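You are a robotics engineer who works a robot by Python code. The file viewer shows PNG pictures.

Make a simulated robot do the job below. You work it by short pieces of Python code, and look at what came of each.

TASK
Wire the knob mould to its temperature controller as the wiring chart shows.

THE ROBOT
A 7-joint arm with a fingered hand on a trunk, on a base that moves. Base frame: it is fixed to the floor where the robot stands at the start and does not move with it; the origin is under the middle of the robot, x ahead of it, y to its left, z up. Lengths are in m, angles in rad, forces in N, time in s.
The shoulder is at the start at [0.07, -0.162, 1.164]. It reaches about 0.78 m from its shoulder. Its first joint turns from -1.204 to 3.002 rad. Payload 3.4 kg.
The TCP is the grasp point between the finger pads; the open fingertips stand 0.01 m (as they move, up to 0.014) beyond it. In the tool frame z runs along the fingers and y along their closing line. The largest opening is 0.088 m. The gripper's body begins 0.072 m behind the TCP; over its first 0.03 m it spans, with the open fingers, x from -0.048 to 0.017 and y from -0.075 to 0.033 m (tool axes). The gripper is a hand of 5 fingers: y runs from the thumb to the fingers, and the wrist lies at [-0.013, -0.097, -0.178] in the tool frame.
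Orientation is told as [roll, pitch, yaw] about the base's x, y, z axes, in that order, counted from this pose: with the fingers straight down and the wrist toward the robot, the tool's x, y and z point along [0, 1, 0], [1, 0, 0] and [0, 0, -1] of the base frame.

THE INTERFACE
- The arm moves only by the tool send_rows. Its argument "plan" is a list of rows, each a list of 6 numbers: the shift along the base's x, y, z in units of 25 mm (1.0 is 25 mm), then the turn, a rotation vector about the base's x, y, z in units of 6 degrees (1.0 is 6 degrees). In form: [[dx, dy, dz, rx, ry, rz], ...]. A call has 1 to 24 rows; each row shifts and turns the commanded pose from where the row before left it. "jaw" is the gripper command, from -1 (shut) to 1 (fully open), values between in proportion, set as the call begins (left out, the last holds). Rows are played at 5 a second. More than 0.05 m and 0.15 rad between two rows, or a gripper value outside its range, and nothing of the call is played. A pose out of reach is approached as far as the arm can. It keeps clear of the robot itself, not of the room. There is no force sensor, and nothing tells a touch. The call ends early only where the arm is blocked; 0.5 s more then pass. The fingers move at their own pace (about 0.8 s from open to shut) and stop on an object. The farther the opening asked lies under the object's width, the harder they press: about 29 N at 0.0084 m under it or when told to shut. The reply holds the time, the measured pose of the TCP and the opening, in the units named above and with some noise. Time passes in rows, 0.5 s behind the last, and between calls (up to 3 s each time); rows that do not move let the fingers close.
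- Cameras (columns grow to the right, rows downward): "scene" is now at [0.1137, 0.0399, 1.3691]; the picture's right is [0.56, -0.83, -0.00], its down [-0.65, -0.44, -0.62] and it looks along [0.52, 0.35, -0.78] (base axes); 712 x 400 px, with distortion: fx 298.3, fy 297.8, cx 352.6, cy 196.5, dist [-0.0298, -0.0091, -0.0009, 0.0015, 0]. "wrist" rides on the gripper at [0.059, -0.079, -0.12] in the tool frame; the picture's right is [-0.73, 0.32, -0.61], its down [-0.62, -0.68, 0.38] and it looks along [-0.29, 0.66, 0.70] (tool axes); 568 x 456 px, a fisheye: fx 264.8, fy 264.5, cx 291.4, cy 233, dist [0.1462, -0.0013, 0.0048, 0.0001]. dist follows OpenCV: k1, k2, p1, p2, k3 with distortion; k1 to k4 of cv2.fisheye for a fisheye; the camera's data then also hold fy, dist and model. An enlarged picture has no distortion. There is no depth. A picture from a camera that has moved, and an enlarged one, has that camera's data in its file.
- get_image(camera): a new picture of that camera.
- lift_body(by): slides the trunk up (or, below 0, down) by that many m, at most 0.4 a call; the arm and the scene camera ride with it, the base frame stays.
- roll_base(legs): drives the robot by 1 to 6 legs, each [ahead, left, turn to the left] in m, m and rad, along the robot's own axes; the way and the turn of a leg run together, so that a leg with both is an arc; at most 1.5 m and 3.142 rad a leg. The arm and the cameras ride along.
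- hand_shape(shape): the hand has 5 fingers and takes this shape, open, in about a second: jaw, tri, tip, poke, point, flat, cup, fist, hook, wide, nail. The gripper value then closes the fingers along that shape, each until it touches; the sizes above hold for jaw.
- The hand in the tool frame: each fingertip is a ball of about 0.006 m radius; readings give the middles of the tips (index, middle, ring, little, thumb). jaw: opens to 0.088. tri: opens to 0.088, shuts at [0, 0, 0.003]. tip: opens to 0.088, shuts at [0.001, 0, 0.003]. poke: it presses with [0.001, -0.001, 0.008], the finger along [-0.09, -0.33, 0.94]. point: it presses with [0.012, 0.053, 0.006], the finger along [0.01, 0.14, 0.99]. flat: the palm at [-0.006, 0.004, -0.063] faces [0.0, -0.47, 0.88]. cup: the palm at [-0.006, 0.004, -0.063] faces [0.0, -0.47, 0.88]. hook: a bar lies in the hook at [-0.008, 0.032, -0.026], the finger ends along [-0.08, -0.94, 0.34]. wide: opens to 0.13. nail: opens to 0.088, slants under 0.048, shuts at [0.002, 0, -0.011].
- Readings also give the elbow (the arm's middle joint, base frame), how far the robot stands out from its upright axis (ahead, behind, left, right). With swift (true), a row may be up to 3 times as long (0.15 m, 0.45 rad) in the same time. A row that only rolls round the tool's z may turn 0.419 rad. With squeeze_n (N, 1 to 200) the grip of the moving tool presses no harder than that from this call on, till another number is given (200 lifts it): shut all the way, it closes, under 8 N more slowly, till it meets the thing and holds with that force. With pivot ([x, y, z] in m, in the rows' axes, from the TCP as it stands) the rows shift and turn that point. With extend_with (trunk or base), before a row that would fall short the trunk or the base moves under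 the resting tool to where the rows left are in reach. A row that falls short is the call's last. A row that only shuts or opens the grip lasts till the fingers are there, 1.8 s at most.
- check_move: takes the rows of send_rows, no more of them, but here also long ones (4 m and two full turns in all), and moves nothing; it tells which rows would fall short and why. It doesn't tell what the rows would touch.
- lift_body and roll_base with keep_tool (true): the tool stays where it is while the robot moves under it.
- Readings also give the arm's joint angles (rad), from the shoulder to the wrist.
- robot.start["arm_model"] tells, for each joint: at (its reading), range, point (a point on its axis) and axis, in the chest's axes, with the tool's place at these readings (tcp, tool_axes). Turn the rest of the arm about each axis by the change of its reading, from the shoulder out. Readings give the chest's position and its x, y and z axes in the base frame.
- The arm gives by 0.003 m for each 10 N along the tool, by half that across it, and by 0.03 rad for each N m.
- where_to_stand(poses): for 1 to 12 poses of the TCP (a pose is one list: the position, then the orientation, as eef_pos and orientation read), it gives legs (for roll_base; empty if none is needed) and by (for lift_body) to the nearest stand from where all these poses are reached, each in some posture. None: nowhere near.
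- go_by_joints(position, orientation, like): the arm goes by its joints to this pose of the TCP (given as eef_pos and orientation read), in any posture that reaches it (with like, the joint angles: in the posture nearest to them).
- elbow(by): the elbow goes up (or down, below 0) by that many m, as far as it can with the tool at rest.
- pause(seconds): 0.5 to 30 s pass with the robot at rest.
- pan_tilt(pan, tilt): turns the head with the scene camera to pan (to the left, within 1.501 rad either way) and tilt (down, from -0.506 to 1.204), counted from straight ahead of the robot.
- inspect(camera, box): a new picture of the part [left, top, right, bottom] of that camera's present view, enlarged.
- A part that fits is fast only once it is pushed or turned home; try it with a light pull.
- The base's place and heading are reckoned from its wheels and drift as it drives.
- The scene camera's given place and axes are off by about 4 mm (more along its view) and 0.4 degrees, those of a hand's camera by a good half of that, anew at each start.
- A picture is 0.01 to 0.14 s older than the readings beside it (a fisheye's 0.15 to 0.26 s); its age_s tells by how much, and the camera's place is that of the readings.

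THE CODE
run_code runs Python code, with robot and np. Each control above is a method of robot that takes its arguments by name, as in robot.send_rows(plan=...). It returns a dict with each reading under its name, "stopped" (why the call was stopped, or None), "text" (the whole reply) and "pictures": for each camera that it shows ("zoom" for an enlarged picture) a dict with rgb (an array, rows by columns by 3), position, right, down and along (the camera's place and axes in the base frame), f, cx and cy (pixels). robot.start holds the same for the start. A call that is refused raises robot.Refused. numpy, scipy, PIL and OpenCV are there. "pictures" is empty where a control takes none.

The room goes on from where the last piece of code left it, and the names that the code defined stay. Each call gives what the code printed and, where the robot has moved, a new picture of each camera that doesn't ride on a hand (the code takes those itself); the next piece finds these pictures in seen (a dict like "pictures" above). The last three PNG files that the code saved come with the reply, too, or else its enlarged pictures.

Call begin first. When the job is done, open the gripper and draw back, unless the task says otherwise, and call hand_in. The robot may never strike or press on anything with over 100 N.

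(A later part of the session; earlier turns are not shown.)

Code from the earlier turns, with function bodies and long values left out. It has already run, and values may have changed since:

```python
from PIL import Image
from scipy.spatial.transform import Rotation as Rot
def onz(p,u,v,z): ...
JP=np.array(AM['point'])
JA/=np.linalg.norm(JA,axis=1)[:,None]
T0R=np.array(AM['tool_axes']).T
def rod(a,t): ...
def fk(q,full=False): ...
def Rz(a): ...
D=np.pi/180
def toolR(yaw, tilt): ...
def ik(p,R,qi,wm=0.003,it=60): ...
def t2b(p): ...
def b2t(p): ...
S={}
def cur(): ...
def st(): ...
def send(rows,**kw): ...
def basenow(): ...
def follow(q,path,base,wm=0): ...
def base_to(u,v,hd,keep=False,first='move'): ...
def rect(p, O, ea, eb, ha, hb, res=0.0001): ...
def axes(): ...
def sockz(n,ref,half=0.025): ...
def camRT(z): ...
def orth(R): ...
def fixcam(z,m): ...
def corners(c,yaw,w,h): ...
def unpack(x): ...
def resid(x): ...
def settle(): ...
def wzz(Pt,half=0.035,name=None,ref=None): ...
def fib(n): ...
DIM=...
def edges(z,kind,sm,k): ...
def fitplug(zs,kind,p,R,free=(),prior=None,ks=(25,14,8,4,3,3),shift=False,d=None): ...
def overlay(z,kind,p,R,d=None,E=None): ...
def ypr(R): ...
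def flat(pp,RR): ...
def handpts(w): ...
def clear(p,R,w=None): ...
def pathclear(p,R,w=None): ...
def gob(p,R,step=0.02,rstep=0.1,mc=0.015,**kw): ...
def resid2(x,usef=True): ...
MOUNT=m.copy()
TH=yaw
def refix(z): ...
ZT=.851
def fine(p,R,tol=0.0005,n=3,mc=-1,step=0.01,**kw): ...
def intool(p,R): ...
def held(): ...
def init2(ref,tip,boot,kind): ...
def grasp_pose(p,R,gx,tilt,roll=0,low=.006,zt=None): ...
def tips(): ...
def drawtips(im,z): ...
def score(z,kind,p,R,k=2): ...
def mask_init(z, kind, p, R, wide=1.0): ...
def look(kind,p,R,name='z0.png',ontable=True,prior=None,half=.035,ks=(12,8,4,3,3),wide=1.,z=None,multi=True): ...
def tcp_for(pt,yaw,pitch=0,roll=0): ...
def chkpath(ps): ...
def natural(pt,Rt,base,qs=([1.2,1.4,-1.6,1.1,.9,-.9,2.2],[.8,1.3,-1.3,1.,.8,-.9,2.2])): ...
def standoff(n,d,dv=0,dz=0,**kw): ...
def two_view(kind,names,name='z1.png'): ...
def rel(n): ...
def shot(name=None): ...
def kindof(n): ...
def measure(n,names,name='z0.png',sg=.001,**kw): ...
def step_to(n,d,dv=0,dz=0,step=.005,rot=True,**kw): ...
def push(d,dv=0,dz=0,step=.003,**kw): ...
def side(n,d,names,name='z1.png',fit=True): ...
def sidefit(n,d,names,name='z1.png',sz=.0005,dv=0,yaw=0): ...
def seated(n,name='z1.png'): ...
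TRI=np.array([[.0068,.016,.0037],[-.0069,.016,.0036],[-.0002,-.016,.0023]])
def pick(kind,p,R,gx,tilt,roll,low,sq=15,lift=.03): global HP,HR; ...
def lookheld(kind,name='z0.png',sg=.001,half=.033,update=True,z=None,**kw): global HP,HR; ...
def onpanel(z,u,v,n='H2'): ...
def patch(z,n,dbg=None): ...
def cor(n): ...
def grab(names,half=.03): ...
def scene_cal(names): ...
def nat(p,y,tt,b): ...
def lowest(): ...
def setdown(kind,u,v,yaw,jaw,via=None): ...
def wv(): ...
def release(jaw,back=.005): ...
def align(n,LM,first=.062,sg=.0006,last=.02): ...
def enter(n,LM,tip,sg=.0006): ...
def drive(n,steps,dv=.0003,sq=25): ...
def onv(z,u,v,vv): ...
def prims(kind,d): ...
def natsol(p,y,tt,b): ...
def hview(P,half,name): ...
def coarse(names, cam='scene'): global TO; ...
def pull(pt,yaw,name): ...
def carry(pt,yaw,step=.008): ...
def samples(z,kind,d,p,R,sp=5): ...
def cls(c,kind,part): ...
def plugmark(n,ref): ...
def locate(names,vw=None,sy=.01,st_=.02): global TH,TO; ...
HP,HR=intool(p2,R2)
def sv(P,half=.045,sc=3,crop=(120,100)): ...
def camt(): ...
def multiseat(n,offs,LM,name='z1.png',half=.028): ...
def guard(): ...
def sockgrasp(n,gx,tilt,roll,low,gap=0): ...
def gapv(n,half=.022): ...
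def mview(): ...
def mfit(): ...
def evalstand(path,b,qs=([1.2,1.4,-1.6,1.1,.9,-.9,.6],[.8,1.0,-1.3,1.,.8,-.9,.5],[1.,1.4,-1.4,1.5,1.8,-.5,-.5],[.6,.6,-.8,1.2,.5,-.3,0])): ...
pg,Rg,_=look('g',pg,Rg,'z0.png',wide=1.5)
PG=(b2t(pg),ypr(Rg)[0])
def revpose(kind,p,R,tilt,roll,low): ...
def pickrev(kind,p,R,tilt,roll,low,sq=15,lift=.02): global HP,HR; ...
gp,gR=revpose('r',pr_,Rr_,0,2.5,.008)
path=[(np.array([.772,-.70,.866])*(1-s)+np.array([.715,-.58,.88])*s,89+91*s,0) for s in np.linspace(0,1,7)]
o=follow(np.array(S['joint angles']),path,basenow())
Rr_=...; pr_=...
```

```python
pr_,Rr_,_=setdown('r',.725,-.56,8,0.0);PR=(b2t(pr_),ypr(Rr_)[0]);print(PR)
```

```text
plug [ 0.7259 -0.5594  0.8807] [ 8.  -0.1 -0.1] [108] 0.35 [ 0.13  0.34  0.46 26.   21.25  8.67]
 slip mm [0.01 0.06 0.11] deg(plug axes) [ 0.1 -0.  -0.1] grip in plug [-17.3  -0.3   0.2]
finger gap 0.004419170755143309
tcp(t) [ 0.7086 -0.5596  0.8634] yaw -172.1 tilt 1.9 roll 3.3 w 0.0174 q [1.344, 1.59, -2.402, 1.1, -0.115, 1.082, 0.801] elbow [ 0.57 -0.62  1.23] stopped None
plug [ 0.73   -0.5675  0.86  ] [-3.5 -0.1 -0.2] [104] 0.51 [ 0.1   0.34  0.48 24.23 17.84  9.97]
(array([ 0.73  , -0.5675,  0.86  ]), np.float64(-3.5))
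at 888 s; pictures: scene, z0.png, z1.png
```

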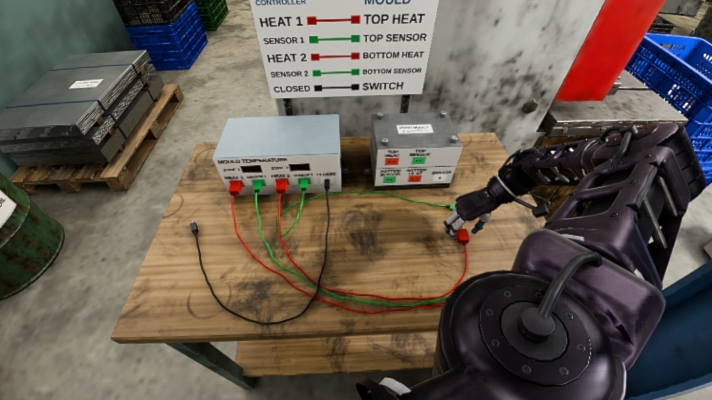

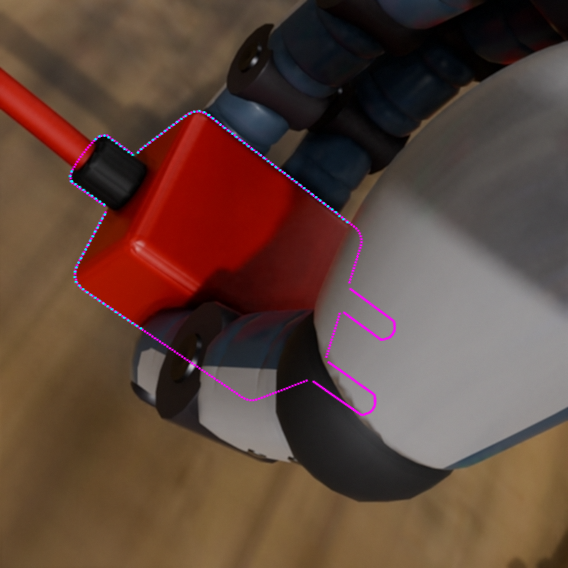

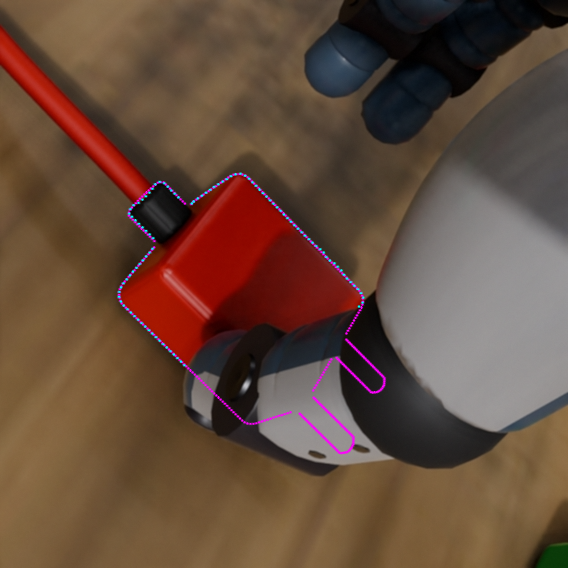

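```python
def fromt(Pq): return t2b(Pq[0]),Rz(TH+Pq[1]*D)
TRI[:,1]=[.013,.013,-.013]
pc,Rc=cur();gob(pc+[0,0,.035],Rc,mc=-1,step=.012)
pg,Rg=fromt(PG);gp,gR=revpose('g',pg,Rg,0,3,.0066)
if chkpath([(gp+[0,0,.045],gR),(gp,gR)]):
    gob(gp+[0,0,.045],gR,jaw=-.25);settle();st();locate(['BS','BH','SW']);pg,Rg=fromt(PG);pg,Rg,_=look('g',pg,Rg,'z0.png',wide=1.5)
    print(clear(*revpose('g',pg,Rg,0,3,.0066)))
    pickrev('g',pg,Rg,0,3,.0068,sq=13)
```

```text
tip heights [6.6 6.7 6.6]
every row is in reach

tcp(t) [ 0.8014 -0.5697  0.9048] yaw 76.0 tilt -0.2 roll 2.8 w 0.0321 q [0.635, 1.768, -1.515, 1.737, 0.394, -0.565, 1.93] elbow [ 0.55 -0.63  1.28] stopped None
located ['BS', 'BH', 'SW'] [] shift mm [ 0.92  0.19 -0.7 ] yaw 0.08 rms 1.25
plug [ 0.7978 -0.5854  0.8586] [-104.8   -0.1    0.2] [97] 0.31 [ 0.27  0.13  0.5  21.45 24.92 11.37]
tip heights [6.6 6.7 6.6]
{'ctl': (0.2317, 37), 'mould': (0.0346, 6), 'table': (-0.0014, 1), 'chart': (0.2744, 33), 'wall': (0.3276, 6), 'pillar': (0.2435, 36), 'post': (0.4888, 37)}
tip heights [6.8 6.9 6.8]
plug [ 0.7966 -0.5851  0.858 ] [-104.2    0.1    0.7] [112] 0.5 [ 0.29  0.14  0.43 20.03 23.27 11.91]
tip heights [6.8 6.9 6.8]
tcp(t) [ 0.7992 -0.571   0.8621] yaw 75.9 tilt 0.0 roll 3.2 w 0.0321 q [0.632, 1.656, -1.611, 1.628, 0.215, -0.539, 2.124] elbow [ 0.56 -0.62  1.25] stopped None
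0.0131 [ 0.0077  0.0111  0.0028 -0.0073  0.0133  0.0032 -0.0004 -0.013   0.0023]
plug [ 0.7969 -0.5861  0.8587] [-101.8    0.9    0.2] [73] 0.65 [ 0.49  0.18  0.56 20.89 24.86 13.8 ]
grip in plug [-14.6  -0.8   0.7]
plug [ 0.7973 -0.5848  0.8781] [-102.     1.    -0.3] [85] 0.6 [ 0.48  0.18  0.61 32.04 47.23 16.88]
 slip mm [-0.11 -0.11 -0.06] deg(plug axes) [-0.4  0.2 -0.2] grip in plug [-14.7  -0.7   0.6]
0.0131
at 901 s; pictures: scene, z0.png, z1.png, z2.png
```

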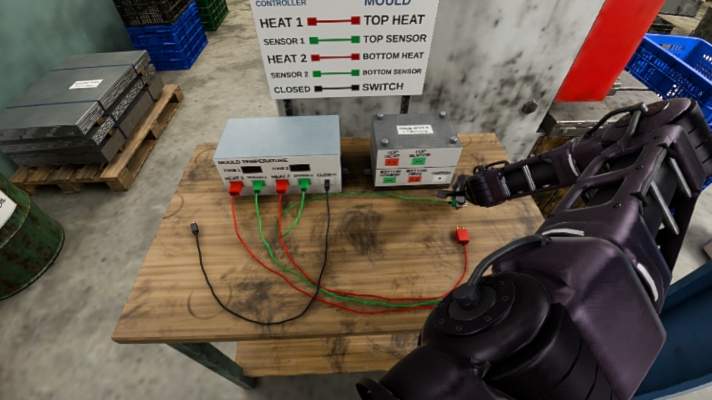

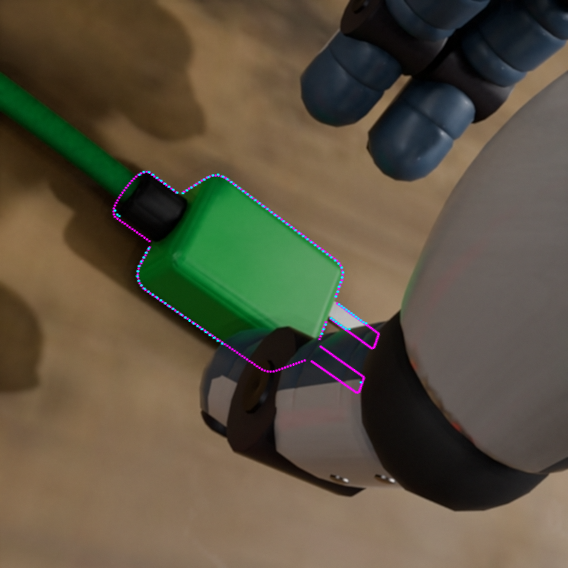

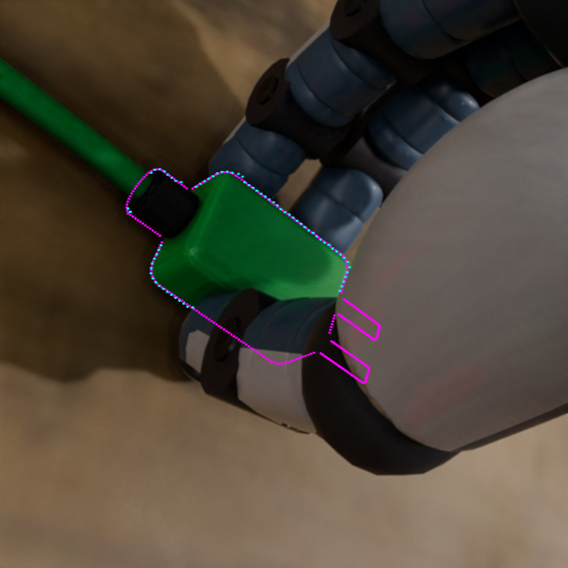

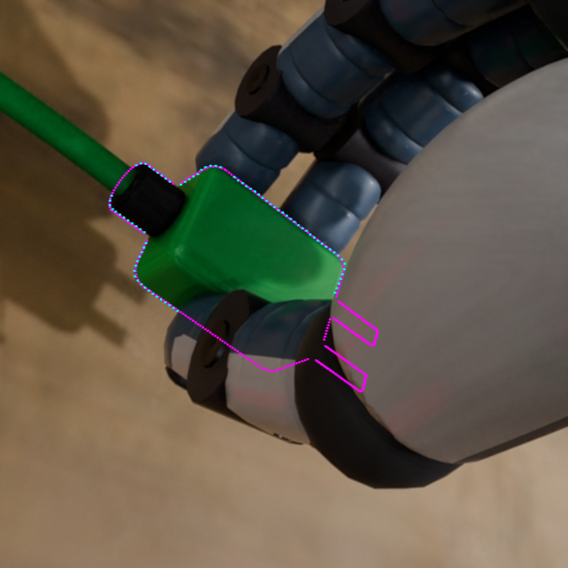

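```python
for pt,yw in (([.795,-.575,.90],-102),([.70,-.53,.90],-95),([.69,-.47,.89],-45),([.755,-.44,.88],12)):
    if not carry(pt,yw): break
shot('z0.png');lookheld('g','z1.png',sg=.002);
```

```text
every row is in reach

tcp(t) [ 0.7976 -0.5632  0.9032] yaw 75.8 tilt -0.6 roll 3.4 w 0.0132 q [0.635, 1.756, -1.518, 1.765, 0.354, -0.613, 1.967] elbow [ 0.54 -0.63  1.28] stopped None
every row is in reach

tcp(t) [ 0.6992 -0.5163  0.9037] yaw 82.9 tilt -1.5 roll 3.8 w 0.0119 q [0.637, 1.833, -1.676, 2.18, 0.007, -0.867, 2.206] elbow [ 0.53 -0.64  1.29] stopped None
every row is in reach

tcp(t) [ 0.6816 -0.4598  0.8918] yaw 133.1 tilt -1.0 roll 3.3 w 0.0116 q [0.757, 1.838, -1.798, 2.046, -0.733, -0.246, 2.169] elbow [ 0.52 -0.64  1.29] stopped None
every row is in reach

tcp(t) [ 0.7383 -0.4432  0.8848] yaw -170.2 tilt -1.3 roll 3.7 w 0.0119 q [1.662, 1.546, -2.449, 1.372, -0.389, 0.843, 1.136] elbow [ 0.58 -0.6   1.24] stopped None
plug [ 0.7519 -0.4396  0.8821] [11.1 -3.   1.7] [88] 0.68 [ 0.21  0.52  0.64 40.35 46.53 20.43]
 slip mm [-0.23 -1.13 -0.65] deg(plug axes) [ 1.4 -2.7 -0.9] grip in plug [-15.3  -0.4   0.8]
at 920 s; pictures: scene, z0.png, z1.png
```

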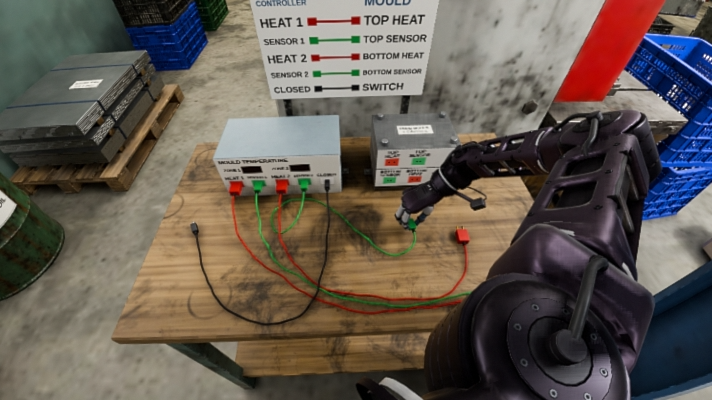

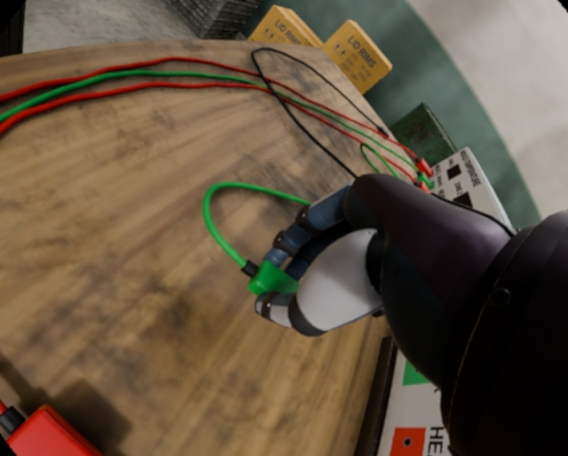

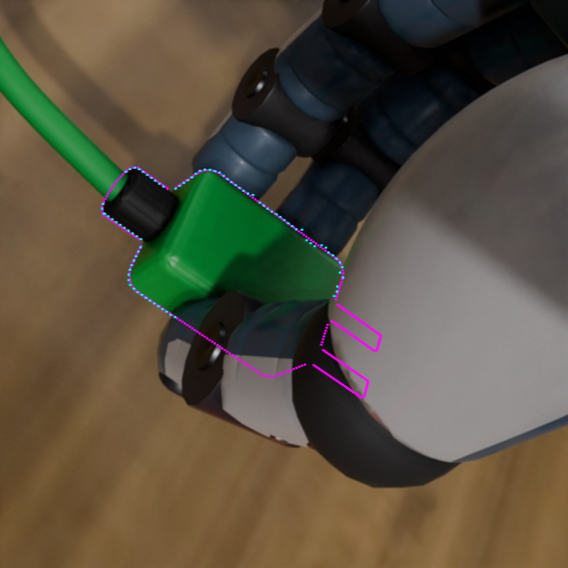

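```python
print(clear(*tcp_for([.785,-.425,.858],15)))
carry([.78,-.425,.872],15)
pg,Rg,_=setdown('g',.785,-.425,15,-.25);PG=(b2t(pg),ypr(Rg)[0]);print(PG)
```

```text
{'ctl': (0.1286, 13), 'mould': (0.0136, 36), 'table': (-0.0, 1), 'chart': (0.2226, 36), 'wall': (0.3024, 36), 'pillar': (0.3082, 37), 'post': (0.385, 15)}
every row is in reach

Traceback (most recent call last):
  File "code155", line 2, in <module>
    carry([.78,-.425,.872],15)
    ~~~~~^^^^^^^^^^^^^^^^^^^^^
  File "code117", line 6, in carry
    gob(pp,RR,step=step,rstep=.04);settle();st();return S['width']>.005
    ~~~^^^^^^^^^^^^^^^^^^^^^^^^^^^
  File "code27", line 26, in gob
    if bad: raise Exception('too close '+str(bad))
            ^^^^^^^^^^^^^^^^^^^^^^^^^^^^^^^^^^^^^^
Exception: too close {'table': (0.014, 1)}
at 920 s; pictures: scene
```

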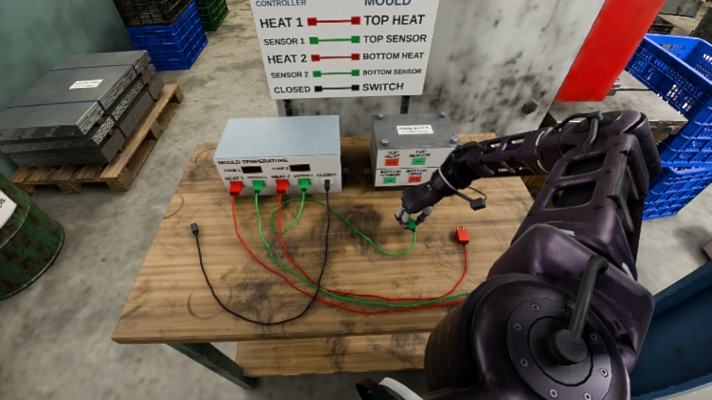

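```python
pg,Rg,_=setdown('g',.775,-.425,14,-.25);PG=(b2t(pg),ypr(Rg)[0]);print(PG)
```

```text
plug [ 0.7769 -0.4251  0.8765] [14.   1.3  0.5] [86] 0.63 [ 0.23  0.48  0.66 39.45 48.33 17.26]
 slip mm [ 0.17 -0.05  0.1 ] deg(plug axes) [0.5 0.9 0.3] grip in plug [-15.1  -0.3   0.7]
finger gap 0.0014832427144841898
tcp(t) [ 0.7616 -0.4307  0.8627] yaw -167.2 tilt 0.3 roll 1.5 w 0.0131 q [1.442, 1.391, -2.299, 1.204, -0.311, 0.904, 1.094] elbow [ 0.61 -0.57  1.22] stopped None
plug [ 0.7782 -0.4412  0.8583] [15.1 -0.   0.1] [20] 0.48 [ 0.36  0.88  1.07 29.1  29.79 38.75]
(array([ 0.7782, -0.4412,  0.8583]), np.float64(15.1))
at 929 s; pictures: scene, z0.png, z1.png
```

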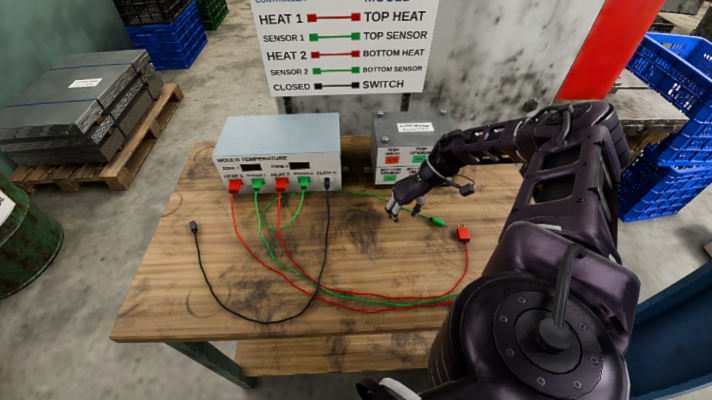

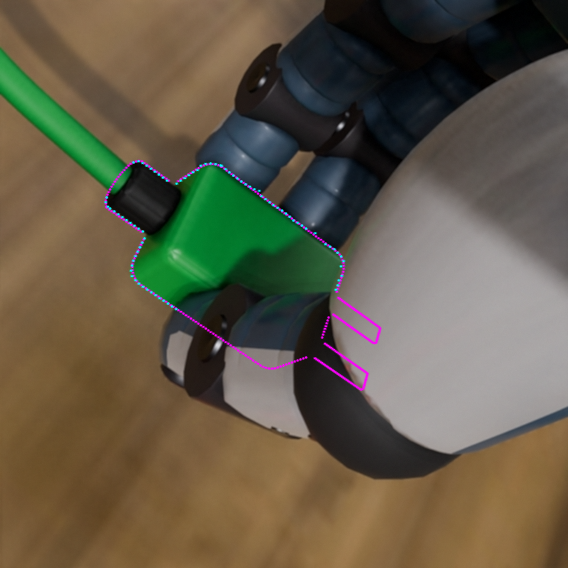

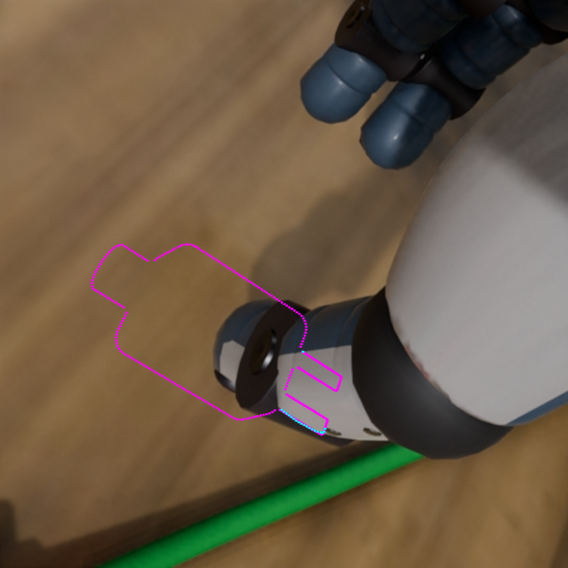

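```python
pc,Rc=cur();gob(pc+[0,0,.05]-axes()[0]*.03,Rc,mc=.005,step=.012);settle();st()
print('j7 axis in tool',T0R.T@JA[6],'upper',np.linalg.norm(JP[3]-JP[1]),'fore',np.linalg.norm(JP[5]-JP[3]))
import time;t0=time.time()
def marg(q_,e,mm): return min(mm,q_[3]-.3) if e<2e-3 else -1
out=[]
for br,seed in (('norm',[1.3,1.8,-1.8,1.4,.8,-1.,2.3]),('flip',[1.3,1.8,-1.8,1.4,-2.3,1.,-.8])):
  for v_ in (-.3,-.15,0,.12):
    for h_ in (0,20,40):
      for zc_ in (1.2,1.3,1.42):
        b=(.2,v_,h_*D,zc_)
        m,q=natural([.68,-.45,.86],toolR(0,20*D),b,qs=[np.array(seed)])
        if q is None: continue
        o=follow(q,[([.68,-.45,.86],y_,20) for y_ in range(0,-121,-15)],b)
        out.append((br,v_,h_,zc_,np.array([marg(*x) for x in o]),o))
print(time.time()-t0)
for br in('norm','flip'):
    for k in (3,4,6,8):
        rs=sorted([r_ for r_ in out if r_[0]==br],key=lambda r_:-r_[4][:k+1].min())[:2]
        for r_ in rs: print(br,-15*k,r_[1:4],r_[4].round(2),r_[5][k][0].round(2))
```

```text
tcp(t) [ 0.7305 -0.4299  0.933 ] yaw -167.3 tilt 0.3 roll 1.4 w 0.0335 q [1.669, 1.667, -2.152, 1.539, -0.791, 0.99, 1.513] elbow [ 0.55 -0.63  1.23] stopped None
j7 axis in tool [0.0001 0.6018 0.7986] upper 0.31028367665734524 fore 0.26258242515446456
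3.958141326904297
norm -45 (0.12, 20, 1.2) [ 0.58  0.5   0.3   0.11 -1.   -1.   -1.   -1.   -1.  ] [ 0.78  1.42 -1.37  1.    1.08 -1.3   2.63]
norm -45 (0.12, 20, 1.3) [ 0.54  0.54  0.4   0.11 -1.   -1.   -1.   -1.   -1.  ] [ 0.51  1.01 -0.78  0.41  0.73 -1.13  2.41]
norm -60 (-0.15, 40, 1.42) [ 0.29  0.16  0.11  0.12  0.12 -1.   -1.   -1.   -1.  ] [ 0.43  0.31  1.41  0.7  -1.17 -1.3   2.51]
norm -60 (-0.15, 20, 1.42) [ 0.21  0.1   0.07  0.08 -0.05 -1.   -1.   -1.   -1.  ] [ 0.66  0.26  0.89  0.25 -1.13 -1.32  2.81]
norm -90 (-0.3, 0, 1.42) [ 0.06  0.04 -1.   -1.   -1.   -1.   -1.   -1.   -1.  ] [ 0.74 -0.24  0.49  0.42 -0.83 -1.41  2.93]
norm -90 (-0.15, 0, 1.42) [ 0.22  0.13  0.11 -1.   -1.   -1.   -1.   -1.   -1.  ] [ 0.89  0.09  0.28  0.03 -0.56 -1.31  3.  ]
norm -120 (-0.3, 0, 1.42) [ 0.06  0.04 -1.   -1.   -1.   -1.   -1.   -1.   -1.  ] [ 0.81 -0.23  0.84  0.42 -0.9  -1.41  2.95]
norm -120 (-0.15, 0, 1.42) [ 0.22  0.13  0.11 -1.   -1.   -1.   -1.   -1.   -1.  ] [ 0.92  0.14  0.51  0.03 -0.53 -1.31  3.  ]
flip -45 (0, 40, 1.2) [ 0.27  0.58  0.5   0.37  0.23  0.07 -1.   -1.   -1.  ] [ 0.29  1.79 -1.41  1.48 -1.75  1.04 -0.02]
flip -45 (-0.15, 40, 1.42) [ 0.22  0.42  0.38  0.32  0.25 -1.   -1.   -1.   -1.  ] [ 0.49  1.02 -1.64  0.94 -1.86  1.09  0.23]
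flip -60 (0, 40, 1.2) [ 0.27  0.58  0.5   0.37  0.23  0.07 -1.   -1.   -1.  ] [ 0.22  1.72 -1.29  1.31 -1.54  1.18 -0.02]
flip -60 (-0.15, 40, 1.42) [ 0.22  0.42  0.38  0.32  0.25 -1.   -1.   -1.   -1.  ] [ 0.51  0.94 -1.61  0.69 -1.62  1.16  0.15]
flip -90 (-0.15, 40, 1.3) [ 0.23  0.19  0.12  0.07  0.04  0.02  0.   -1.   -1.  ] [ 0.76  1.28 -1.7   1.02 -1.3   1.41  0.44]
flip -90 (-0.3, 0, 1.2) [ 0.05  0.03  0.   -1.   -1.   -1.   -1.   -1.   -1.  ] [ 1.58  0.04 -2.57  0.84 -0.68  1.41  0.58]
flip -120 (-0.3, 0, 1.2) [ 0.05  0.03  0.   -1.   -1.   -1.   -1.   -1.   -1.  ] [ 1.49  0.13 -2.51  0.61 -0.5   1.41  0.86]
flip -120 (-0.3, 0, 1.3) [ 0.05  0.02  0.   -1.   -1.   -1.   -1.   -1.   -1.  ] [ 1.21  0.12 -2.17  0.4  -0.88  1.41  0.84]
at 931 s; pictures: scene
```

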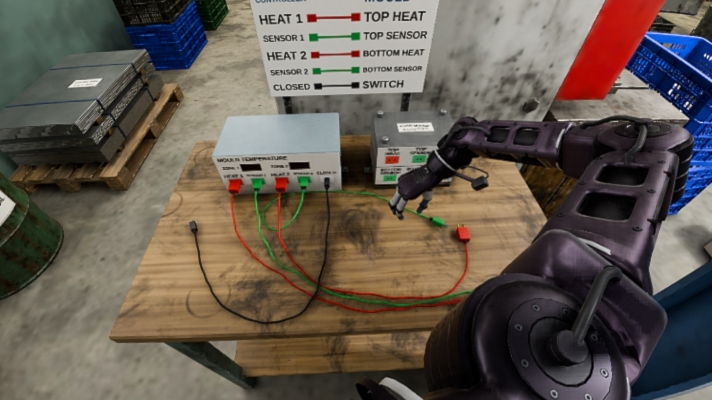

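```python
def handR(y_,t_,r_):
    a=np.array([np.cos(y_*D),np.sin(y_*D),0]);return rod(a,-r_*D)@toolR(y_*D,t_*D)
def bestswivel(pt,Rt,b,seeds):
    u,v,h,zc=b;o=[]
    for qi in seeds:
        q,e,m=ik(Rz(-h)@(np.array(pt)-[u,v,zc]),Rz(-h)@Rt,np.array(qi),it=35)
        if e<2e-3: o.append((min(m,q[3]-.3),q))
    return max(o,key=lambda a:a[0]) if o else (-1,np.zeros(7))
t0=time.time()
for br,yy,seeds in (('norm',-45,[[.78,1.42,-1.37,1.,1.08,-1.3,2.63]]),('norm',-60,[[.78,1.42,-1.37,1.,1.08,-1.3,2.63]]),('flip',-75,[[.22,1.72,-1.29,1.31,-1.54,1.18,0]]),('flip',-95,[[.22,1.72,-1.29,1.31,-1.54,1.18,0]])):
    out=[]
    for pu in (.6,.68,.75):
      for dv_ in (.3,.42,.54,.66):
        for h_ in (10,30,50):
          for zc_ in (1.15,1.25,1.35):
            m,q=bestswivel([pu,-.45,.86],handR(yy,20,4),(.21,-.45+dv_,h_*D,zc_),seeds);out.append((m,pu,dv_,h_,zc_,q))
    for pu in (.6,.68,.75):
        r_=max([x for x in out if x[1]==pu],key=lambda a:a[0]);print(br,yy,np.round(r_[:5],2),r_[5].round(2))
print(time.time()-t0)
```

```text
norm -45 [ 0.51  0.6   0.66 30.    1.15] [ 0.25  1.77 -1.62  1.01  1.69 -0.77  2.5 ]
norm -45 [ 0.44  0.68  0.54 50.    1.25] [-0.28  1.49 -1.57  0.85  2.22 -0.61  2.56]
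norm -45 [ 0.4   0.75  0.54 50.    1.15] [ 0.1   1.64 -1.78  0.7   2.27 -0.88  2.32]
norm -60 [ 0.37  0.6   0.66 30.    1.15] [ 0.23  1.64 -1.49  0.73  1.82 -1.04  2.45]
norm -60 [ 0.48  0.68  0.54 50.    1.15] [ 0.18  1.73 -1.94  0.92  2.34 -0.9   2.52]
norm -60 [ 0.13  0.75  0.42 50.    1.25] [ 0.27  1.44 -1.49  0.74  1.83 -1.22  2.87]
flip -75 [ 0.59  0.6   0.54 50.    1.15] [-0.25  1.74 -1.84  1.09 -0.36  0.83 -0.67]
flip -75 [ 0.31  0.68  0.42 50.    1.15] [-0.22  1.88 -1.31  1.27 -0.9   1.1  -0.14]
flip -75 [ 0.09  0.75  0.3  50.    1.15] [-0.76  1.94 -0.56  1.21 -0.87  1.33  0.05]
flip -95 [ 0.36  0.6   0.42 50.    1.15] [-0.16  1.91 -1.56  1.38 -0.59  1.06 -0.1 ]
flip -95 [ 0.13  0.68  0.3  50.    1.15] [-0.48  1.94 -0.9   1.38 -0.67  1.28  0.23]
flip -95 [-1.    0.75  0.3  10.    1.15] [0. 0. 0. 0. 0. 0. 0.]
7.726809024810791
at 931 s; pictures: none, as the robot has not moved
```

```python
pp,RR=t2b([.765,-.505,.92]),Rz(TH)@toolR(70*D,0)
if chkpath([(pp,RR)]): gob(pp,RR,jaw=-.25);settle();st()
locate(['BS','BH','SW']);z=shot('z0.png')
```

```text
every row is in reach

tcp(t) [ 0.7642 -0.5051  0.9179] yaw 70.0 tilt 0.4 roll -0.1 w 0.0335 q [-0.511, 2.04, -0.632, 2.007, 0.316, -0.684, 2.588] elbow [ 0.6  -0.55  1.34] stopped None
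located ['BS', 'BH'] [] shift mm [-1.01 -0.29  0.72] yaw 0.17 rms 0.68
at 937 s; pictures: scene, z0.png
```

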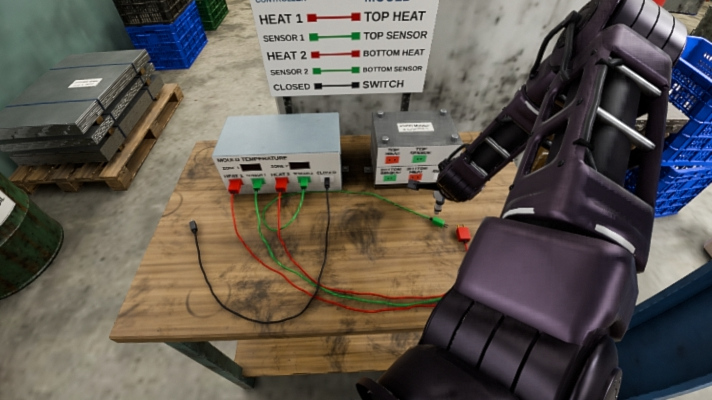

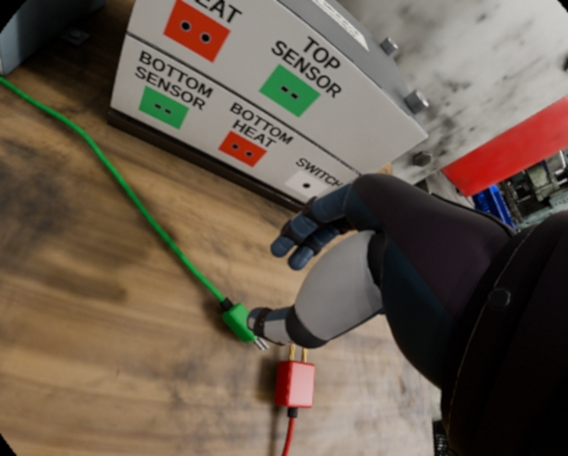

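```python
ref=fixcam(shot(),MOUNT)
pg,Rg=init2(ref,(264,347),(222,300),'g');pg,Rg,_=look('g',pg,Rg,'z0.png',wide=1.5)
gp,gR=revpose('g',pg,Rg,0,3,.0066)
if chkpath([(gp+[0,0,.02],gR),(gp,gR)]): pickrev('g',pg,Rg,0,3,.0068,sq=13,lift=.015)
```

```text
len 0.048753631837558695 [ 0.7383 -0.5362  0.8575] [-125.5    0.     0. ]
plug [ 0.7463 -0.5276  0.8575] [-124.3   -1.3   -0.7] [85] 0.86 [ 0.24  0.23  0.61 21.02 26.56 10.11]
tip heights [6.6 6.7 6.6]
every row is in reach

tip heights [6.8 6.9 6.8]
plug [ 0.744  -0.5252  0.8581] [-128.    -1.5   -0.1] [64] 0.71 [ 0.43  0.3   0.69 23.54 27.34 15.17]
tip heights [6.8 6.9 6.8]
tcp(t) [ 0.7504 -0.516   0.8602] yaw 52.1 tilt 0.2 roll 2.9 w 0.0337 q [-0.768, 1.688, -0.201, 1.925, 0.459, -1.072, 2.449] elbow [ 0.59 -0.59  1.25] stopped None
0.0049 [ 0.0079  0.007   0.0041 -0.0082  0.0083  0.003  -0.001  -0.0117  0.0036]
plug [ 0.7427 -0.5268  0.8567] [-121.     0.3   -0.6] [57] 0.65 [ 0.58  0.45  0.8  22.75 27.79 16.7 ]
grip in plug [-14.2  -1.2  -1.1]
plug [ 0.7432 -0.5267  0.872 ] [-123.8   -5.7   -3.9] [73] 0.63 [ 0.5   0.32  0.78 35.94 76.03 26.07]
 slip mm [-0.01 -0.32 -0.87] deg(plug axes) [-3.4 -5.8 -2.9] grip in plug [-14.3  -1.4  -0.6]
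0.0054
at 945 s; pictures: scene, z0.png, z1.png, z2.png
```

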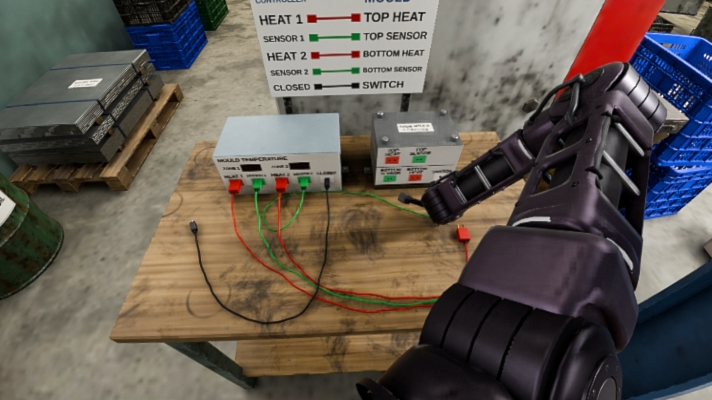

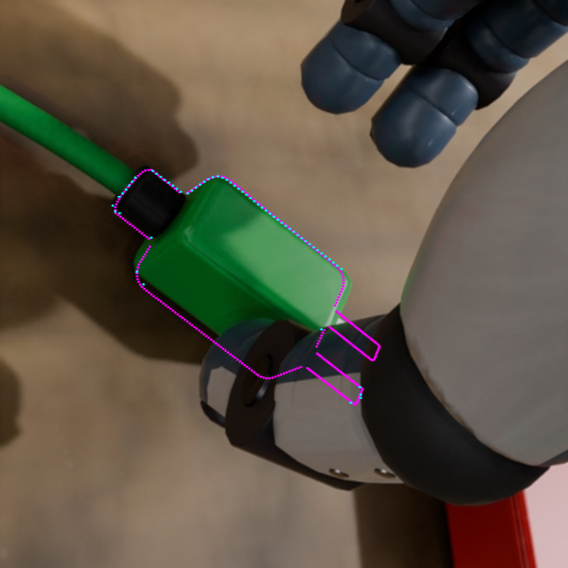

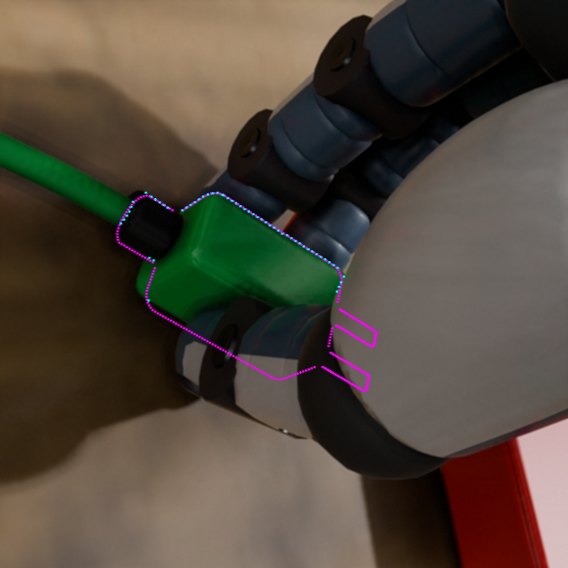

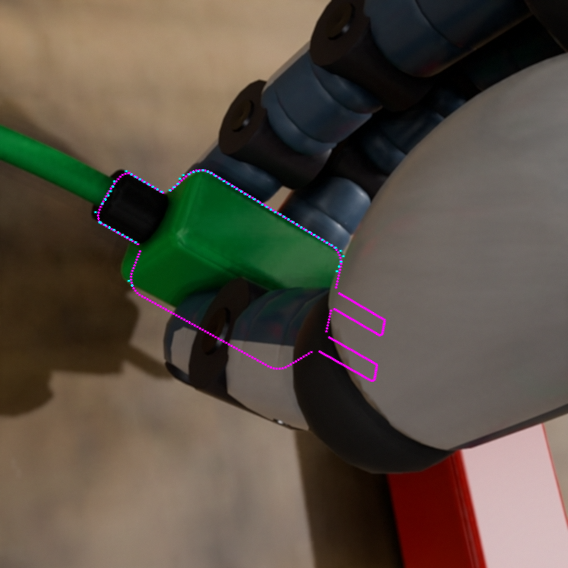

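```python
HR=HR@Rot.from_euler('x',90,degrees=True).as_matrix();HP=HP+cur()[1].T@np.array([0,0,.002])
lookheld('g','z0.png',sg=.002);lookheld('g','z0.png',sg=.002)
for rl in (90,70,55,45):
    pp,RR=tcp_for([.67,-.48,.875],-115,roll=rl);print(rl,clear(pp,RR)['table'],(Rz(-TH)@RR[:,2]).round(2))
chkpath([tcp_for([.74,-.52,.895],-120,roll=90),tcp_for([.67,-.48,.895],-115,roll=90),tcp_for([.67,-.48,.88],-115,roll=50)])
```

```text
plug [ 0.7446 -0.526   0.8714] [-120.9   -2.2   84.6] [88] 0.54 [ 0.54  0.36  0.83 27.87 27.33 19.25]
 slip mm [1.39 0.5  2.62] deg(plug axes) [-1.3  3.1 -3.2] grip in plug [-12.9  -0.9   1.5]
plug [ 0.7448 -0.5262  0.8711] [-120.6   -1.8   84.7] [87] 0.48 [ 0.49  0.35  0.74 25.87 26.33 17.86]
 slip mm [-0.02  0.2   0.3 ] deg(plug axes) [ 0.1  0.4 -0.4] grip in plug [-13.   -0.7   1.6]
90 (0.0159, 1) [ 0.14 -0.04 -0.99]
70 (0.0152, 0) [-0.17  0.11 -0.98]
55 (0.013, 0) [-0.4   0.21 -0.89]
45 (0.0117, 0) [-0.53  0.27 -0.8 ]
every row is in reach
at 945 s; pictures: scene, z0.png
```

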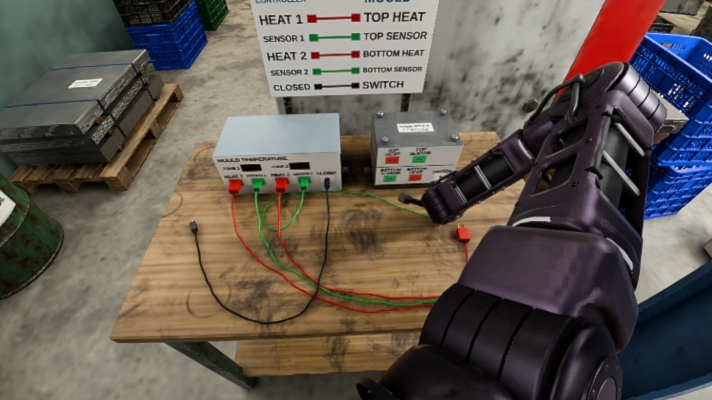

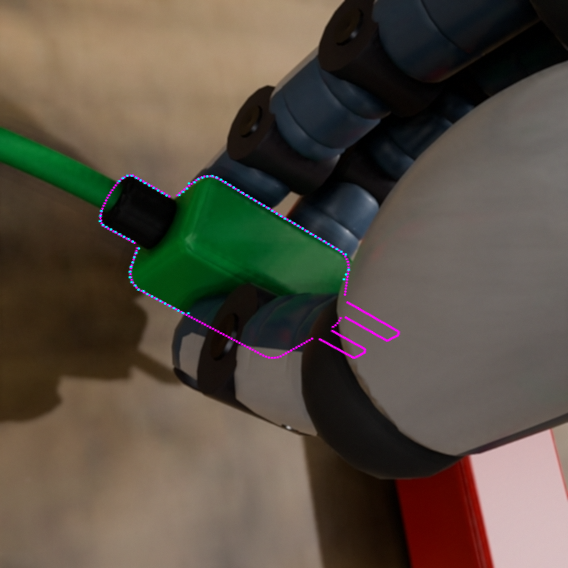

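```python
gob(*tcp_for([.74,-.52,.89],-120,roll=87),step=.008,rstep=.04,mc=.01)
gob(*tcp_for([.67,-.48,.885],-115,roll=87),step=.008,rstep=.04,mc=.01)
gob(*tcp_for([.67,-.48,.878],-115,roll=45),step=.008,rstep=.05,mc=.01);settle();st()
send([[0]*6],jaw=-1,squeeze_n=7)
gob(*tcp_for([.67,-.48,.8675],-115,roll=45),step=.004,rstep=.05,mc=-1);settle();st()
a=wv();send([[0]*6]*3,jaw=-.55);settle();b=wv()
pc,Rc=cur();hy=Rc[:,1].copy();hy[2]=0;hy/=np.linalg.norm(hy)
gob(pc+hy*.008+[0,0,.004],Rc,step=.003,mc=-1);gob(pc+hy*.015+[0,0,.025],Rc,step=.005,mc=-1);settle();c=wv()
Image.fromarray(np.hstack([a,b,c])).save('z1.png');z=shot('z0.png')
```

```text
tcp(t) [ 0.678  -0.4674  0.8809] yaw 56.0 tilt -3.0 roll -36.4 w 0.0049 q [-1.089, 2.449, -0.604, 1.855, 1.121, 0.234, 2.424] elbow [ 0.66 -0.41  1.33] stopped None
tcp(t) [ 0.6781 -0.4689  0.8704] yaw 56.0 tilt -3.0 roll -36.4 w 0.0064 q [-1.114, 2.416, -0.569, 1.833, 1.105, 0.208, 2.428] elbow [ 0.66 -0.41  1.32] stopped None
at 961 s; pictures: scene, z1.png, z0.png
```

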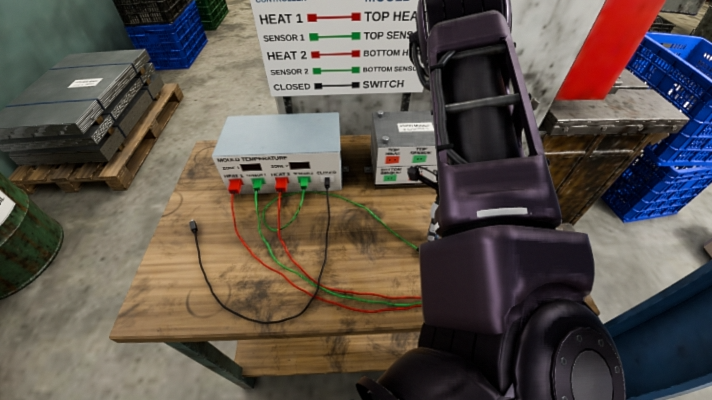

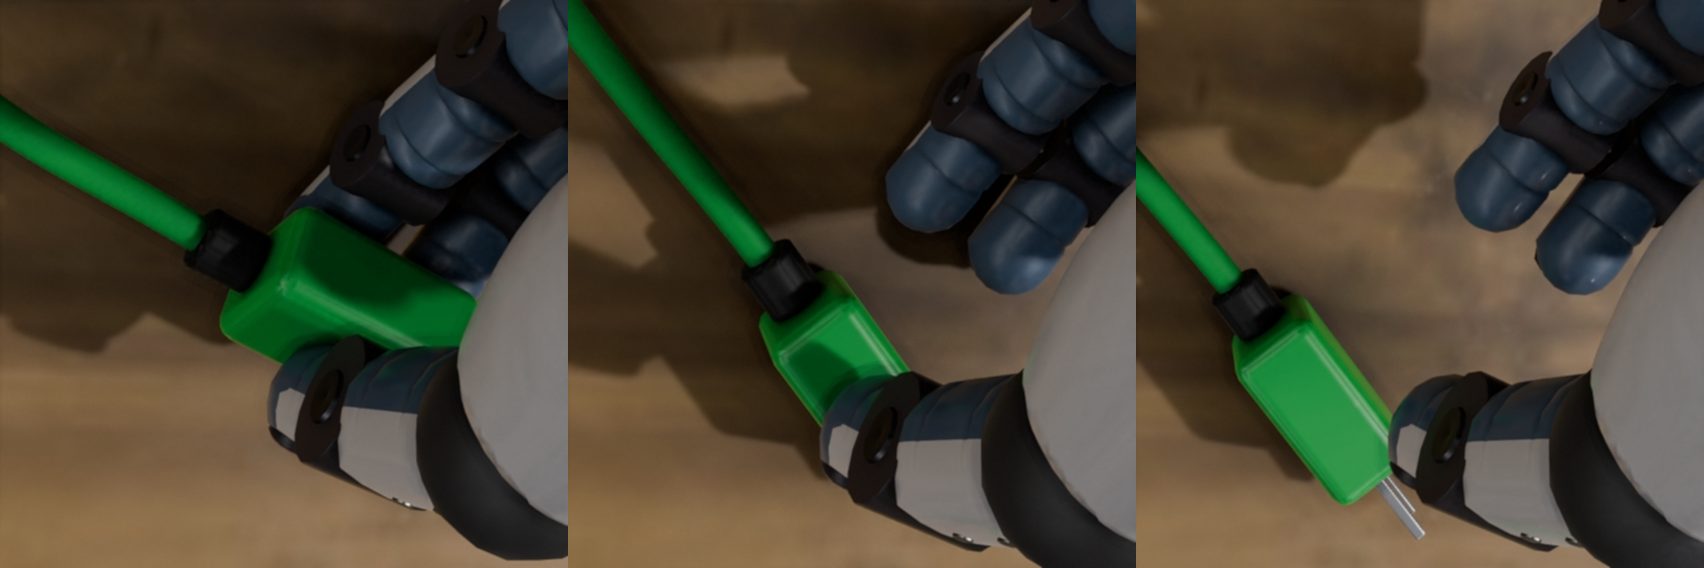

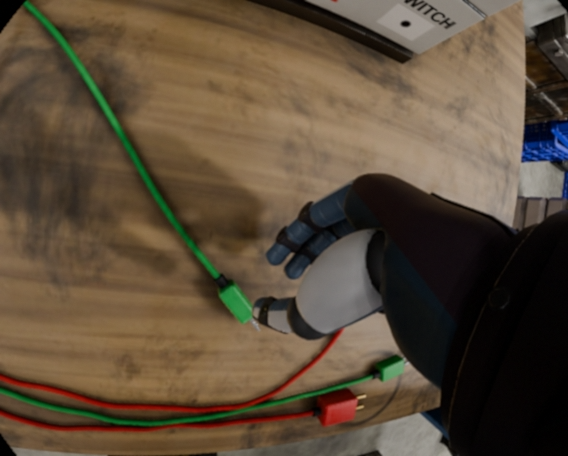

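```python
RX90=Rot.from_euler('x',90,degrees=True).as_matrix()
def lookedge(p,R,name='z0.png',**kw):
    prior=lambda pp,RR: np.r_[RR[2,0]/.03,RR[2,2]/.03,((pp-RR[:,0]*.014)[2]-ZT-DIM['g']['W']/2-.0005)/.001]
    return look('g',p,R,name,prior=prior,**kw)
ref=fixcam(shot(),MOUNT);pg,Rg=init2(ref,(257,329),(221,277),'g');pg,Rg,_=lookedge(pg+[0,0,.002],Rg@RX90,wide=1.5)
for nm,q_ in dict(g2tip=(413,364),g2boot=(372,374),r2tip=(367,402),r2boot=(313,413),r1a=(340,335),r1b=(290,383),r1c=(230,407),r1d=(140,405),g1a=(28,5),g1b=(100,95)).items(): print(nm,b2t(onz(ref,*q_,ZT+.005)))
t0=time.time()
for yy in (-90,-105,-120,-135):
    out=[]
    for pu in (.62,.66,.70):
      for dv_ in (.1,.2,.3,.42):
        for h_ in (45,65,85):
          for zc_ in (1.08,1.16,1.24):
            m,q=bestswivel([pu,-.45,.86],handR(yy,20,4),(.22,-.45+dv_,h_*D,zc_),[[-0.16,1.91,-1.56,1.38,-0.59,1.06,-0.1]]);out.append((m,pu,dv_,h_,zc_,q))
    for pu in (.62,.66,.70):
        r_=max([x for x in out if x[1]==pu],key=lambda a:a[0]);print(yy,np.round(r_[:5],2),r_[5].round(2))
print(time.time()-t0)
```

```text
len 0.048697342848572626 [ 0.6434 -0.4793  0.8575] [-141.6    0.     0. ]
plug [ 0.6551 -0.4706  0.8602] [-138.7   -1.1   89.9] [142] 0.69 [ 0.16  0.2   0.61 19.36 10.54  3.29]
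g2tip [ 0.5938 -0.6544  0.8554]
g2boot [ 0.5901 -0.6     0.8554]
r2tip [ 0.5558 -0.6038  0.8554]
r2boot [ 0.5542 -0.5432  0.8554]
r1a [ 0.6352 -0.5532  0.8554]
r1b [ 0.5913 -0.5146  0.8554]
r1c [ 0.5711 -0.466   0.8554]
r1d [ 0.5749 -0.3969  0.8554]
g1a [ 0.8417 -0.2942  0.8554]
g1b [ 0.7872 -0.3575  0.8554]
-90 [ 0.67  0.62  0.1  85.    1.24] [-0.24  1.75 -1.56  1.71 -0.23  0.75  0.17]
-90 [ 0.51  0.66  0.1  85.    1.24] [-0.24  1.73 -1.55  1.53 -0.21  0.9   0.14]
-90 [ 0.35  0.7   0.1  85.    1.24] [-0.25  1.68 -1.53  1.32 -0.2   1.06  0.11]
-105 [ 0.53  0.62  0.1  85.    1.24] [-0.27  1.72 -1.63  1.61  0.1   0.88  0.04]
-105 [ 0.38  0.66  0.1  85.    1.24] [-0.28  1.68 -1.62  1.41  0.09  1.04  0.07]
-105 [ 0.21  0.7   0.1  85.    1.24] [-0.29  1.62 -1.59  1.18  0.08  1.2   0.1 ]
-120 [ 0.46  0.62  0.1  65.    1.24] [-0.14  1.75 -1.21  1.65 -0.4   0.95  0.73]
-120 [ 0.3   0.66  0.1  65.    1.24] [-0.15  1.7  -1.13  1.46 -0.43  1.11  0.74]
-120 [ 0.13  0.7   0.1  65.    1.16] [-0.26  1.9  -1.06  1.44 -0.27  1.28  0.65]
-135 [ 0.48  0.62  0.1  65.    1.24] [-0.12  1.75 -1.34  1.62 -0.1   0.93  0.64]
-135 [ 0.33  0.66  0.1  65.    1.24] [-0.12  1.71 -1.27  1.43 -0.15  1.08  0.69]
-135 [ 0.16  0.7   0.1  65.    1.24] [-0.11  1.63 -1.18  1.2  -0.22  1.25  0.75]
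9.105397701263428
at 961 s; pictures: z0.png
```

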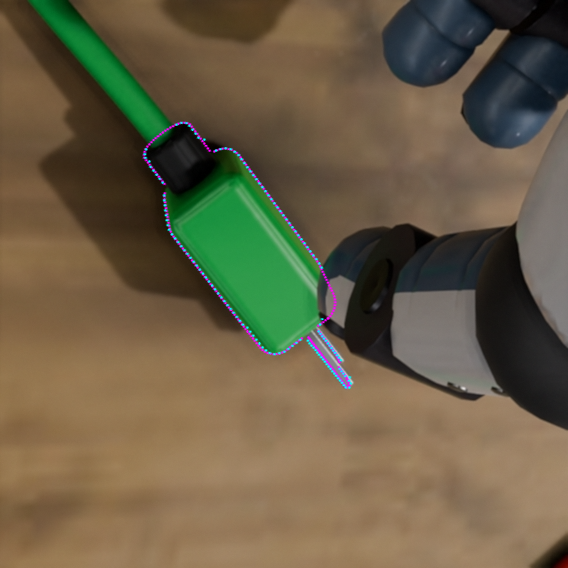

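```python
Rflat=Rz(np.arctan2(Rg[1,0],Rg[0,0]))
gp,gR=revpose('g',pg,Rflat,0,0,.0145);hy=gR[:,1]
pc,Rc=cur();gob(pc+[0,0,.02],Rc,step=.01,mc=.005,jaw=.2)
if chkpath([(gp-hy*.010+[0,0,.03],gR),(gp-hy*.010,gR),(gp-hy*.034,gR)]):
    gob(gp-hy*.010+[0,0,.03],gR,mc=.005);settle();st();pg,Rg,_=lookedge(pg,Rg,'z0.png')
    Rflat=Rz(np.arctan2(Rg[1,0],Rg[0,0]));gp,gR=revpose('g',pg,Rflat,0,0,.0145);hy=gR[:,1]
    gob(gp-hy*.010,gR,mc=.002,step=.006);settle();a=wv();print(S['width'],np.array(S['fingertips'])[[0,1,4]].ravel())
    gob(gp-hy*.026,gR,mc=.002,step=.003);settle();b=wv()
    gob(gp-hy*.034,gR,mc=.002,step=.003);settle();c=wv()
    Image.fromarray(np.hstack([a,b,c])).save('z1.png')
```

```text
tip heights [14.5 14.6 15.9]
would fall short: row 5 (row 5: joint 1, 7 at its end (1 is at the shoulder); short by 0.022 m and 0.0 rad; another posture of the arm reaches the last pose; with extend_with the robot looks for a place from which the rows are in reach)
at 962 s; pictures: scene
```

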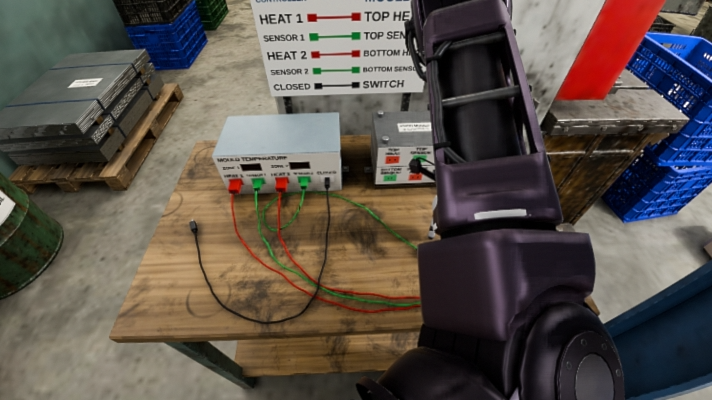

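```python
settle();pc,Rc=cur();Rn_=Rz(-6*D)@Rc
f_=np.array(S['fingertips']);tip2=(f_[0]+f_[1])/2;print(f_[[0,1,4]])
cg=pg-Rflat[:,0]*.014;lf=Rflat[:,1]
def fpose(side_,h_):
    t_=cg+lf*side_;t_[2]=ZT+h_;return t_-Rn_@tip2,Rn_
for s_ in (.022,.002): 
    pp,RR=fpose(s_,.0145);print(((pp+f_[[0,1,4]]@RR.T-cg)@Rflat*1000).round(1),clear(pp,RR))
if chkpath([fpose(.022,.035),fpose(.022,.0145),fpose(.002,.0145)]):
    gob(*fpose(.022,.035),mc=.004,step=.008);gob(*fpose(.022,.0145),mc=.002,step=.005);settle();a=shot()['rgb']
    gob(*fpose(.008,.0145),mc=.002,step=.003);settle();b=shot()['rgb']
    gob(*fpose(.002,.0145),mc=.002,step=.003);settle();c=shot()['rgb']
    Image.fromarray(np.hstack([x[150:400,130:380] for x in(a,b,c)])).resize((1500,500)).save('z1.png')
```

```text
[[ 0.0066  0.0326  0.0031]
 [-0.0075  0.0323  0.0029]
 [-0.0007 -0.0329  0.0027]]
[[ -6.9  20.7   4.2]
 [  6.9  23.3   5.3]
 [  8.1 -29.8  43.8]] {'ctl': (0.1917, 37), 'mould': (0.1363, 33), 'table': (0.0065, 0), 'chart': (0.3425, 37), 'wall': (0.4293, 33), 'pillar': (0.3091, 15), 'post': (0.4485, 37)}
[[ -6.9   0.7   4.2]
 [  6.9   3.3   5.3]
 [  8.1 -49.8  43.8]] {'ctl': (0.1936, 37), 'mould': (0.1495, 33), 'table': (0.0065, 0), 'chart': (0.3557, 37), 'wall': (0.4425, 33), 'pillar': (0.3196, 15), 'post': (0.4503, 37)}
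every row is in reach
at 969 s; pictures: scene, z1.png
```

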